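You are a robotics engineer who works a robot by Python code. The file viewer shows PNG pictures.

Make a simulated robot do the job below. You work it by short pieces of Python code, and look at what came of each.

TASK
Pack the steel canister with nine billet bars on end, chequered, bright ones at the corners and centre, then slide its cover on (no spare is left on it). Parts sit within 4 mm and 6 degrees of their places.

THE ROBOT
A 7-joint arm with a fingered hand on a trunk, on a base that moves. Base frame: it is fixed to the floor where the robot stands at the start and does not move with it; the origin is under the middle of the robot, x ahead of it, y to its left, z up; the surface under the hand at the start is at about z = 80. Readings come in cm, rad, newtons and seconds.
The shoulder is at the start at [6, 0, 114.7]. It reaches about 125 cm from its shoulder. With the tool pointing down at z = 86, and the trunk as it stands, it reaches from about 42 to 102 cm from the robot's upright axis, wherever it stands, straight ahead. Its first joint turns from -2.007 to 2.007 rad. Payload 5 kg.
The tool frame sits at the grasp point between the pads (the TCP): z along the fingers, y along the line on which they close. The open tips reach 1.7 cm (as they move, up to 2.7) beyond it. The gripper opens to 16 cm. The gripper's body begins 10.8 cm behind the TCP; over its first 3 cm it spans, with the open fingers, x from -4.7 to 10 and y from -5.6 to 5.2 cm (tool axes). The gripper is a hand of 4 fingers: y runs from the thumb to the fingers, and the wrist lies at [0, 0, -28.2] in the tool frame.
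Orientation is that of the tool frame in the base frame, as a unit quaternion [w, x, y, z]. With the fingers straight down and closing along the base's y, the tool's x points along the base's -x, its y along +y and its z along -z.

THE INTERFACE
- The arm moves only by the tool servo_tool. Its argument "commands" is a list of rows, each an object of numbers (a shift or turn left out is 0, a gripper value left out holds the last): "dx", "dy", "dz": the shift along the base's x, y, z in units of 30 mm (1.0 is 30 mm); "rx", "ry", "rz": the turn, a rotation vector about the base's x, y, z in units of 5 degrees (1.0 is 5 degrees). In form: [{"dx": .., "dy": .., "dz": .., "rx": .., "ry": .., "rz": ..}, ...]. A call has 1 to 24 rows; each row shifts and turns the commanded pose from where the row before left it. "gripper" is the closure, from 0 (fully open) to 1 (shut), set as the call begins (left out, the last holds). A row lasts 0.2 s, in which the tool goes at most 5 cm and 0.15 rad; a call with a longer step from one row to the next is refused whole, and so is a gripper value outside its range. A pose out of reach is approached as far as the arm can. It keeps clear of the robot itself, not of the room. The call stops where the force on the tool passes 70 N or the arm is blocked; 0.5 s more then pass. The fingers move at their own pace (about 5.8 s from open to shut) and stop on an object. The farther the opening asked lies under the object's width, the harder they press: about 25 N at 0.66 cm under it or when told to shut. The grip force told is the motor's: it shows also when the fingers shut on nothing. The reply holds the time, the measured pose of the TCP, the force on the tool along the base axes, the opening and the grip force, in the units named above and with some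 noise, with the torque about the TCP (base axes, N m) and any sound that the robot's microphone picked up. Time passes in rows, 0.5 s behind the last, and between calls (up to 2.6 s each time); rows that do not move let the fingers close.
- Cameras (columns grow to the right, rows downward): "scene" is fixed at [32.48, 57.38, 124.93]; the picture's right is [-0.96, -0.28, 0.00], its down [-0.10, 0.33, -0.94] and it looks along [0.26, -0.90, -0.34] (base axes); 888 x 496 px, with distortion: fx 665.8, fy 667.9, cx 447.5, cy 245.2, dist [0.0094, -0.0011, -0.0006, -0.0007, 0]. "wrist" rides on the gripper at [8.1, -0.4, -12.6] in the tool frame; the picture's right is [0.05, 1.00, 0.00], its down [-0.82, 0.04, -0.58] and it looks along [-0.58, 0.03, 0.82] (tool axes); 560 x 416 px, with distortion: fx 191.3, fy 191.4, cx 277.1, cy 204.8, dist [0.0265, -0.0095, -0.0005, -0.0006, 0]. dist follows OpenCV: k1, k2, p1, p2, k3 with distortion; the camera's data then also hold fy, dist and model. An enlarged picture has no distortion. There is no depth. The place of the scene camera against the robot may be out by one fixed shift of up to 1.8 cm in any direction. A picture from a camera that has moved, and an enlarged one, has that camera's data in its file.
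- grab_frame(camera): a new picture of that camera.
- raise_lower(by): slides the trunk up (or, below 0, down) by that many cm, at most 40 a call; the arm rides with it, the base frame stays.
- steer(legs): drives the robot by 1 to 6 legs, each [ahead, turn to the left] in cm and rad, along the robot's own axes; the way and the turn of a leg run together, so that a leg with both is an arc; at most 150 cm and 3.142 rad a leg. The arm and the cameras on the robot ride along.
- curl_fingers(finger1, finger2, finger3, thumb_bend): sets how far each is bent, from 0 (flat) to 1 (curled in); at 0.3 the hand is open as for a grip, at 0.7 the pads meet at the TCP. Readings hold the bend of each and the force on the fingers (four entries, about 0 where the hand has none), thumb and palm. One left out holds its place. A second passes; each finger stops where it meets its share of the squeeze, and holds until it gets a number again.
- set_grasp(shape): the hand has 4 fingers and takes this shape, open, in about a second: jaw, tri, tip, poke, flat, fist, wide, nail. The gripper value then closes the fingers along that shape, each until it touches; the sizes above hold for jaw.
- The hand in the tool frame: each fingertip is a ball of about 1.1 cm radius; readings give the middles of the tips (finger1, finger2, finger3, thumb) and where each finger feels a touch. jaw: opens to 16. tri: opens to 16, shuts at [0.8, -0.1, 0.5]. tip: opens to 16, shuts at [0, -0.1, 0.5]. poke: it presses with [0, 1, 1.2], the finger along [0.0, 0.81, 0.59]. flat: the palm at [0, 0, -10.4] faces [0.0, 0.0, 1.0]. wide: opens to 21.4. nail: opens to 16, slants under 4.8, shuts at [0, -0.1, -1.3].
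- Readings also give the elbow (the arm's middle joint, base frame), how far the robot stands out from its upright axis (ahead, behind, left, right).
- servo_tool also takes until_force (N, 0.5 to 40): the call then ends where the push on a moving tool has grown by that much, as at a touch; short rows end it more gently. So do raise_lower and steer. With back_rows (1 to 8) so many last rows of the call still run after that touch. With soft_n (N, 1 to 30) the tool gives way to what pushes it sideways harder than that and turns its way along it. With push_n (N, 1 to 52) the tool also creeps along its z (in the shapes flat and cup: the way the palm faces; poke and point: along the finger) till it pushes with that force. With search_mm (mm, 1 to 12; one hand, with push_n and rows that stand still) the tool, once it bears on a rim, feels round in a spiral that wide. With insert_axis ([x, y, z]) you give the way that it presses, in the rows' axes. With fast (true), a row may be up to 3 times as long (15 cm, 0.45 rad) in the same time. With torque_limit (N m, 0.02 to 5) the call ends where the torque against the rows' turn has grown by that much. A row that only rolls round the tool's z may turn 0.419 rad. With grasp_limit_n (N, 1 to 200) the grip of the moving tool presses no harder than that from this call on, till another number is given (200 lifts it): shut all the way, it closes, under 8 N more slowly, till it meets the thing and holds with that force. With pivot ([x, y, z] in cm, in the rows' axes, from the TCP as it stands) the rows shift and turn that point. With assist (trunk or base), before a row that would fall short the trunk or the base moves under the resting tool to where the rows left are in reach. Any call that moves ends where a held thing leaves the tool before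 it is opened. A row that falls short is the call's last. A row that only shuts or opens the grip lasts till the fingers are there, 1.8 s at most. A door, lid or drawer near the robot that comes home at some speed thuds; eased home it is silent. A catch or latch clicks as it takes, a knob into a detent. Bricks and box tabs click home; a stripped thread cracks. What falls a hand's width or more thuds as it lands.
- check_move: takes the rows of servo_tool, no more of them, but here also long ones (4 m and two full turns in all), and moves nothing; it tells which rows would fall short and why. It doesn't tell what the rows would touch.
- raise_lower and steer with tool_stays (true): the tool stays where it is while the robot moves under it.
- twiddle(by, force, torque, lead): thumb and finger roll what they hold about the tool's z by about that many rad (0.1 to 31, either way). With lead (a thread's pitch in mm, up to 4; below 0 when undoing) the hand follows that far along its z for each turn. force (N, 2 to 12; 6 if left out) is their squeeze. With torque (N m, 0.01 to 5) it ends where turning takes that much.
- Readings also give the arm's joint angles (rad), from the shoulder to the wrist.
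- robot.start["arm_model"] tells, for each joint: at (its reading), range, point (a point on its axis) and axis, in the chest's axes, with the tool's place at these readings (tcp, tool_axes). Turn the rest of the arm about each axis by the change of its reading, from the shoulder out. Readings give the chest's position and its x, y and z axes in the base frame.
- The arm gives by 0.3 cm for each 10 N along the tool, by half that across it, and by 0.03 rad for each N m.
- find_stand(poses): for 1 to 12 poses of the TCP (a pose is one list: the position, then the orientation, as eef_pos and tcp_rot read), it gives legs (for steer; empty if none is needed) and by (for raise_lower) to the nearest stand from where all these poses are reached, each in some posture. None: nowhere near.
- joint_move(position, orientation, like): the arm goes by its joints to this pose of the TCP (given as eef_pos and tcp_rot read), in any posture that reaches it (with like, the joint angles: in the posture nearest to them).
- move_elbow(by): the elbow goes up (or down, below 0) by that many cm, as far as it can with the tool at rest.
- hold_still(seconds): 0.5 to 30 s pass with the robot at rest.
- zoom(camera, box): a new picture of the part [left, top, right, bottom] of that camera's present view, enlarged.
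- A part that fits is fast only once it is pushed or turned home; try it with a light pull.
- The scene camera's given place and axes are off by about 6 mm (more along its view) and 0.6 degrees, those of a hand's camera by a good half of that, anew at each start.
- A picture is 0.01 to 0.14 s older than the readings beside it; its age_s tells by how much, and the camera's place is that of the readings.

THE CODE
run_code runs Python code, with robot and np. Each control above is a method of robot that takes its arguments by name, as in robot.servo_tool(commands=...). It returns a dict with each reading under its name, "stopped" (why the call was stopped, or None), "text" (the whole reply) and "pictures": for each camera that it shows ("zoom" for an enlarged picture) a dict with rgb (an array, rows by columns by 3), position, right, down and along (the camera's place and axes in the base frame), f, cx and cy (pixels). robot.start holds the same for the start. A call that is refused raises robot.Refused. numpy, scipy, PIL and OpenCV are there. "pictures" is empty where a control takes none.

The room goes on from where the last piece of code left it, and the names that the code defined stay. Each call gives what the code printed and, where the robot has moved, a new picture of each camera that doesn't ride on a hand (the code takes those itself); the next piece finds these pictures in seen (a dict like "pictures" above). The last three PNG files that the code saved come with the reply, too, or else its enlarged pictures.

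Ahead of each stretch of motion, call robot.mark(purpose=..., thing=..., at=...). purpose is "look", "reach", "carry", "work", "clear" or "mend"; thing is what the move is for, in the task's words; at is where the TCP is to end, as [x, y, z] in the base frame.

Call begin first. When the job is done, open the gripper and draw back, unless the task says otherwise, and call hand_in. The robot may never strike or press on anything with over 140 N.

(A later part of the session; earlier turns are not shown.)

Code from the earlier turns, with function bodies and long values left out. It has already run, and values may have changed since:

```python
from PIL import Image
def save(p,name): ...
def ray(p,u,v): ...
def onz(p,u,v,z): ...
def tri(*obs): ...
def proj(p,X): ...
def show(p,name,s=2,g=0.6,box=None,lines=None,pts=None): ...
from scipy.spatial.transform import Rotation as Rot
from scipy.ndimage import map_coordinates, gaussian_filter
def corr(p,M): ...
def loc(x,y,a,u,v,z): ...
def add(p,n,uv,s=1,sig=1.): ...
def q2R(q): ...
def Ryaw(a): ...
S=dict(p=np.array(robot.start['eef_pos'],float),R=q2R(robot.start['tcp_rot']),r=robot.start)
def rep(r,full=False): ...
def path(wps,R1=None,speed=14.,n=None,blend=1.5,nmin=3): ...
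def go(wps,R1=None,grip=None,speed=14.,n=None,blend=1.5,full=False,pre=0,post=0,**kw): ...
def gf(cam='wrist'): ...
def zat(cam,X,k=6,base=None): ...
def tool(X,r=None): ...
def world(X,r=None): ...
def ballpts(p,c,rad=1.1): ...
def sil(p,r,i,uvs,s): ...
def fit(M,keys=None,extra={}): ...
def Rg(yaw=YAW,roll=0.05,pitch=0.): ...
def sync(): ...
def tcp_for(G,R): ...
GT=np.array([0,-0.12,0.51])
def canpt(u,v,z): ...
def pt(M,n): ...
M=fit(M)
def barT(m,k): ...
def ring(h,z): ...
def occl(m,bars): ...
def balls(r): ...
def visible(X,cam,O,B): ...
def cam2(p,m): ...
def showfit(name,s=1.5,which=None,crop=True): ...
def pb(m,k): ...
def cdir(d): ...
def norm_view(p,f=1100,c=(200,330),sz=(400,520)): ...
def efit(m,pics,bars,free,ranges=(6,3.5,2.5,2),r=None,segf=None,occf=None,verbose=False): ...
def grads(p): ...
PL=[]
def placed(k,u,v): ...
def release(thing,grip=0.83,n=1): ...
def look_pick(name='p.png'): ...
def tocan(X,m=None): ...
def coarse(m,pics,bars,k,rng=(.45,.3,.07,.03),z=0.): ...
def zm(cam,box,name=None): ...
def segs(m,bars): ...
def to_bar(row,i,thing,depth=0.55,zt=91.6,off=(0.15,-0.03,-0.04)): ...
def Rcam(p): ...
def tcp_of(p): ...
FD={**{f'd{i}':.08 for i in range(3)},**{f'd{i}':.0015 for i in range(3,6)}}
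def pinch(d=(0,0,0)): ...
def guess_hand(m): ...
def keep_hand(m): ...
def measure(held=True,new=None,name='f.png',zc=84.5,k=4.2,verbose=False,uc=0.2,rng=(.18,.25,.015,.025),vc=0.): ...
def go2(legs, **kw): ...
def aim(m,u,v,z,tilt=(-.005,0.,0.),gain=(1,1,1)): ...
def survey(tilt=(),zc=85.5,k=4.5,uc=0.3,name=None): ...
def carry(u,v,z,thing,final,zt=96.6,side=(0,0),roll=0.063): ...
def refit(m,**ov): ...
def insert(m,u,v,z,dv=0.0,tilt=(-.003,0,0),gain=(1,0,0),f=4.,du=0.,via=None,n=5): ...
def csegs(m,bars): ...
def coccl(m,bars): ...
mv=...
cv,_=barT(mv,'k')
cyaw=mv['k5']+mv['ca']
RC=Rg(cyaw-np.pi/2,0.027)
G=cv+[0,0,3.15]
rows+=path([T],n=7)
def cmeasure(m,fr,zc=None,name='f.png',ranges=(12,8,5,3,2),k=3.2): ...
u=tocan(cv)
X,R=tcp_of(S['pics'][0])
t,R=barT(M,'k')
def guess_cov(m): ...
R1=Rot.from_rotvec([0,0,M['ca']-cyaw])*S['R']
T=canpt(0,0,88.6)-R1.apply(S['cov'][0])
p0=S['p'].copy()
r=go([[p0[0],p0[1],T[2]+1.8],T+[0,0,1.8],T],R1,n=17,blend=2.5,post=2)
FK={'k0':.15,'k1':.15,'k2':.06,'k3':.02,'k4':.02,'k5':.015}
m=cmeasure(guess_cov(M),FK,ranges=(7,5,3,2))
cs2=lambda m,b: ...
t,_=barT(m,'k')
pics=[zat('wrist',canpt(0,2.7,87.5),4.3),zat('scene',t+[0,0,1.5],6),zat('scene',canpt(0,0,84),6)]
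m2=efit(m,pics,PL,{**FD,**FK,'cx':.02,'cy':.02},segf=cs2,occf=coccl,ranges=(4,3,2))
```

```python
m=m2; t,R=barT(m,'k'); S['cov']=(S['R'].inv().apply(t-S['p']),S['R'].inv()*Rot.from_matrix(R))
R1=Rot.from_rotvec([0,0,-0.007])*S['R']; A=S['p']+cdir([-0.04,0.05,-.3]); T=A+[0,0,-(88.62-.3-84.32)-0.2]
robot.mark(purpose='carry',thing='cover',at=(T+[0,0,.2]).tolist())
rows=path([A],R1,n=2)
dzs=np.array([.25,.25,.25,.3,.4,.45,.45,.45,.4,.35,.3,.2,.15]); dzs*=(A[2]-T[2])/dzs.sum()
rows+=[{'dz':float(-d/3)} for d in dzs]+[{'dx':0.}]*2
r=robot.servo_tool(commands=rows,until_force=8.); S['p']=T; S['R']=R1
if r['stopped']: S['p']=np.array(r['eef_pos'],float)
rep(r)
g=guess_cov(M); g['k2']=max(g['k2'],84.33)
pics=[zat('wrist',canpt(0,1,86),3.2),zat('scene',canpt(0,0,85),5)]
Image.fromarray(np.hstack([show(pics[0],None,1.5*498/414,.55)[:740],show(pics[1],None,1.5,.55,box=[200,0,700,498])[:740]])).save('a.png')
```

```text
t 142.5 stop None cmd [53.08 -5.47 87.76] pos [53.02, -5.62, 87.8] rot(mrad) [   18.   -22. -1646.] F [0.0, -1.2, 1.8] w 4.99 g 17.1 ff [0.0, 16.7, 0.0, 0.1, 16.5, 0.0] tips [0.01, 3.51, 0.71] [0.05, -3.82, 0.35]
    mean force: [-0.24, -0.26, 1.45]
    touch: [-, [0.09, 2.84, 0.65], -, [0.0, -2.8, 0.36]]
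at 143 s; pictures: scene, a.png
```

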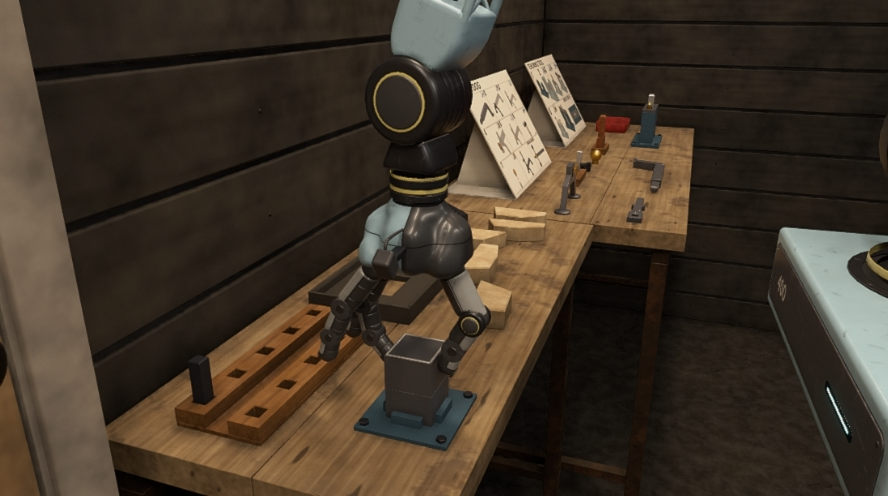

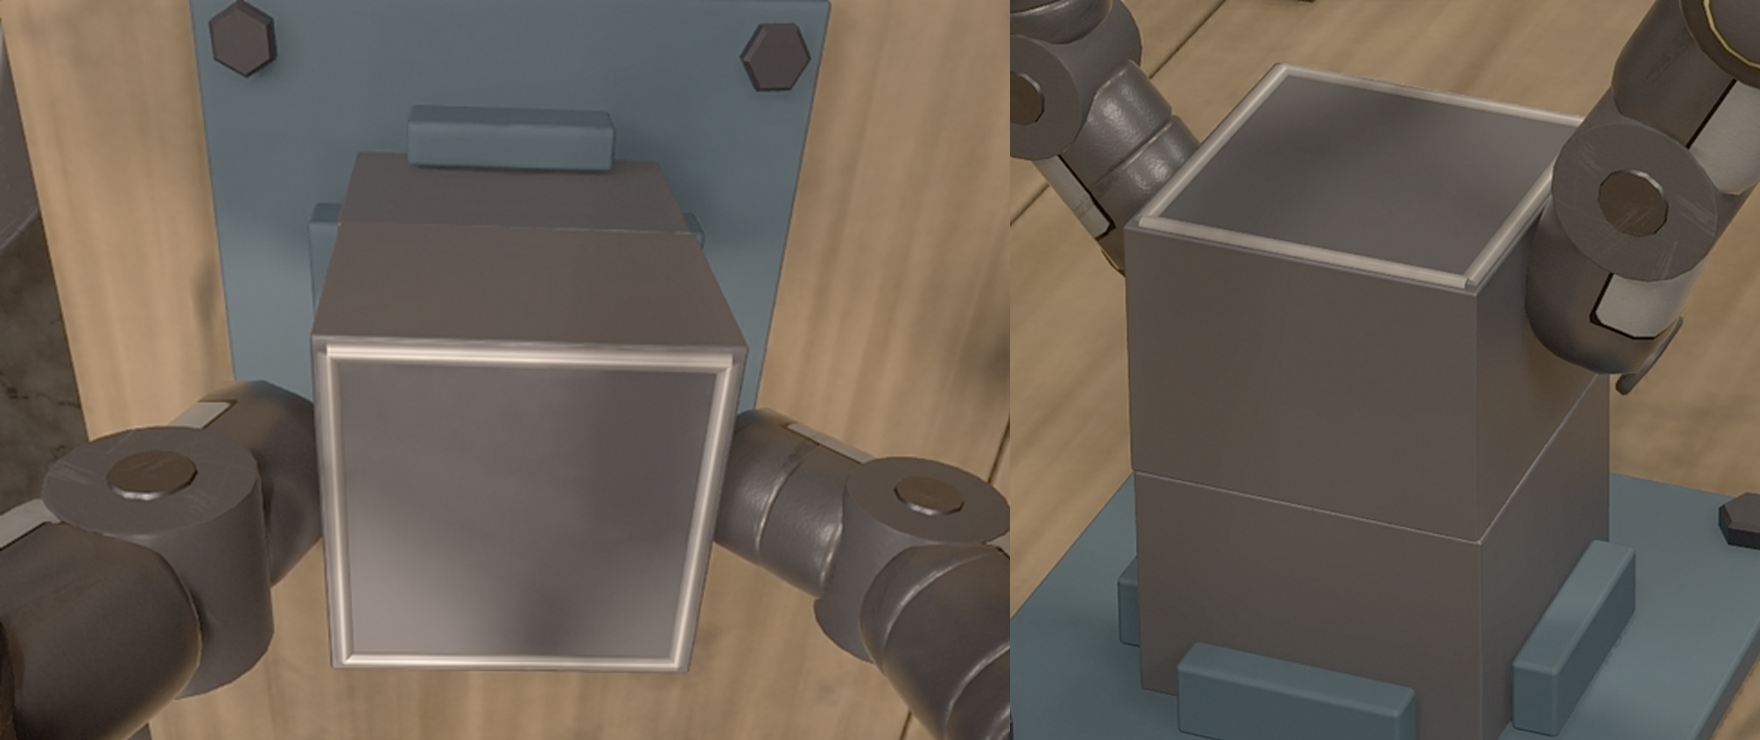

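```python
robot.mark(purpose='work',thing='cover',at=(S['p']-[0,0,.3]).tolist())
r=go([S['p']-[0,0,.4]],n=3,until_force=9.)
T=S['p']+[0,0,16]
robot.mark(purpose='clear',thing='cover',at=T.tolist())
rep(robot.servo_tool(commands=[{'dx':0.}],gripper=0.56))
assert S['r']['width']>6.2 and max(S['r']['finger forces'])<1
r=go([T],grip=0.0,n=15)
pics=[zat('wrist',canpt(0,0,86),6),zat('scene',canpt(0,0,84.8),4.8)]
Image.fromarray(np.hstack([show(pics[0],None,1.3*498/414,.55)[:640],show(pics[1],None,1.3,.55,box=[200,0,700,498])[:640]])).save('a.png')
g=dict(M); g.update(k0=0,k1=0,k2=M['cz'],k3=0,k4=0,k5=0)
g=efit(g,pics,[],{**FD,**FK},segf=csegs,occf=coccl,ranges=(5,3,2)); print(np.array([g[f'k{i}'] for i in range(6)])*[1,1,1,57.3,57.3,57.3],M['cz'])
a=gf('scene')['rgb'].astype(float); b=robot.start['pictures']['scene']['rgb'].astype(float)
Image.fromarray(np.clip(abs(gaussian_filter(a-b,(1,1,0)))*4,0,255).astype(np.uint8)).save('d.png')
```

```text
t 143.9 stop stopped in row 3: the force on the tool changed by as much as was asked; the commanded pose now lies on the row's line, as far along as the tool got cmd [53.03 -5.61 87.81] pos [53.03, -5.61, 87.81] rot(mrad) [   18.   -22. -1646.] F [-0.4, -0.3, 0.1] w 4.99 g 17.8 ff [0.0, 17.0, 0.0, 0.0, 17.0, 0.1] tips [0.01, 3.51, 0.71] [0.05, -3.82, 0.35]
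    touch: [-, [0.06, 2.69, 0.61], -, [0.02, -2.79, 0.51]]
    stopped in row 3: the force on the tool changed by as much as was asked; the commanded pose now lies on the row's line, as far along as the tool got
t 145.6 stop None cmd [53.03 -5.61 87.81] pos [53.08, -5.52, 87.71] rot(mrad) [   18.   -22. -1646.] F [0.5, 0.1, -0.9] w 6.97 g 0.0 ff [0.1, 0.1, 0.1, 0.1, 0.0, 0.0] tips [-0.07, 4.57, 0.6] [0.02, -4.66, 0.37]
    mean force: [0.0, -0.12, 0.72]
t 148.9 stop None cmd [ 53.03  -5.61 103.81] pos [53.12, -5.35, 103.83] rot(mrad) [   18.   -22. -1646.] F [-0.4, -0.6, -0.9] w 15.99 g 0.0 ff [0.0, 0.1, 0.0, 0.1, 0.0, 0.0] tips [-0.02, 9.03, 0.63] [0.02, -9.28, 0.46]
[ 0.06 -0.05 84.3  -0.09 -0.22 -0.22] 84.32221343799444
at 149 s; pictures: scene, a.png, d.png
```

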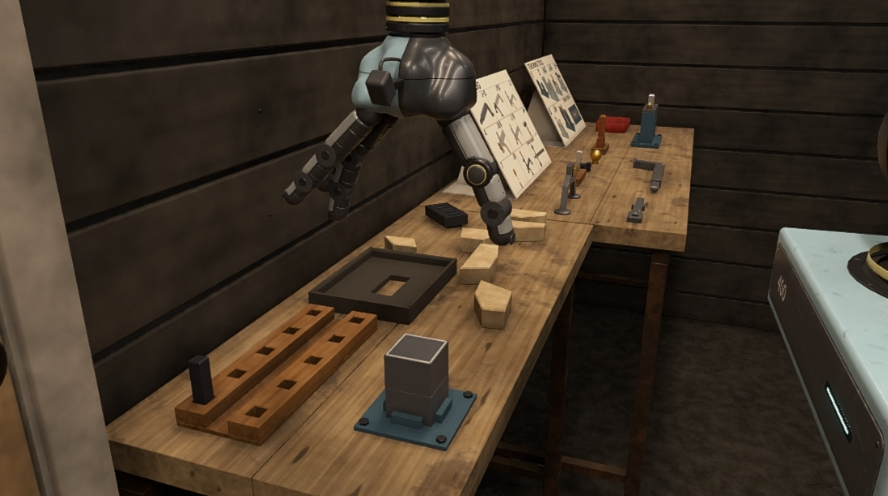

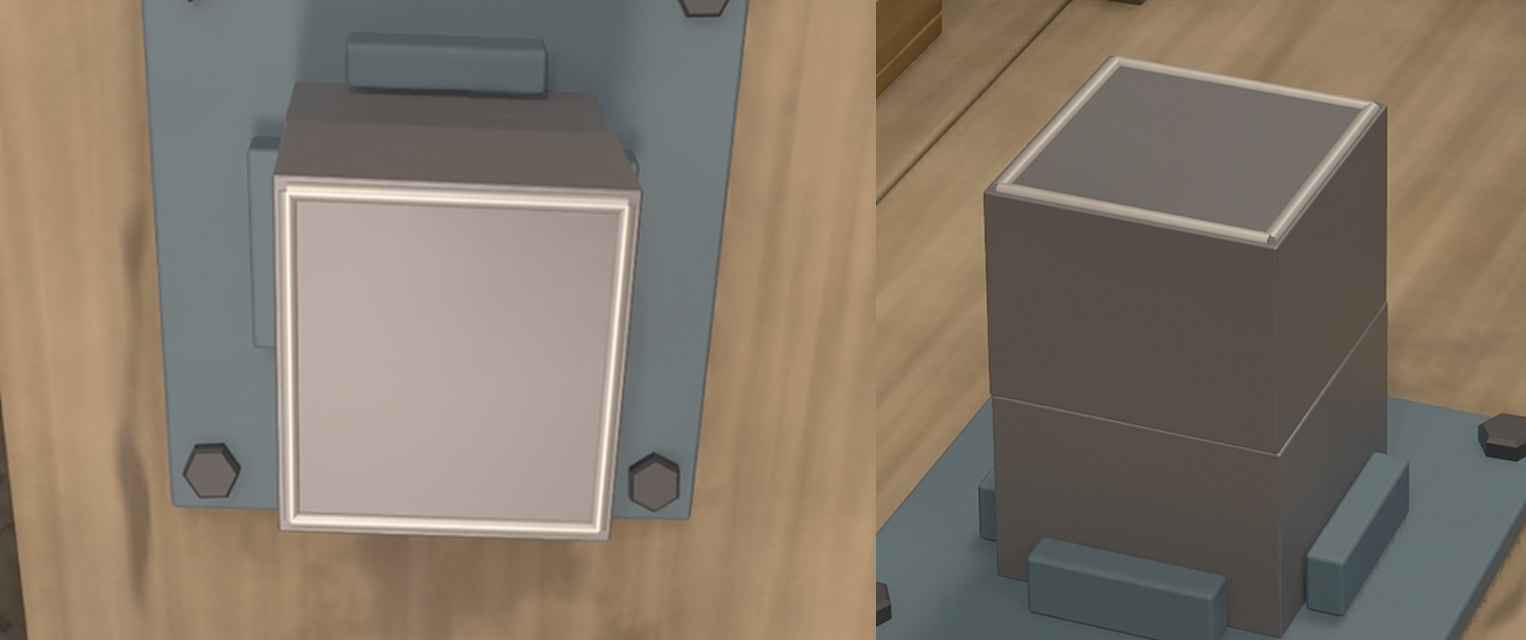

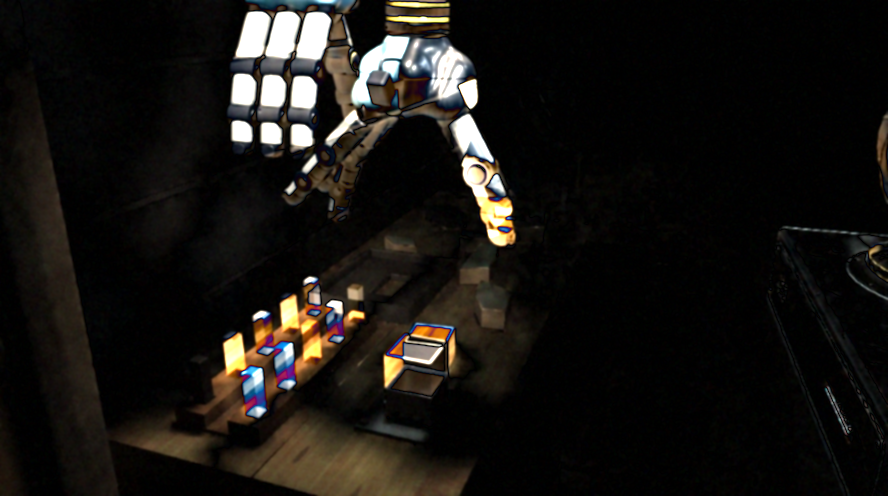

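Request:
hand_in()

```text
Handed in.
```

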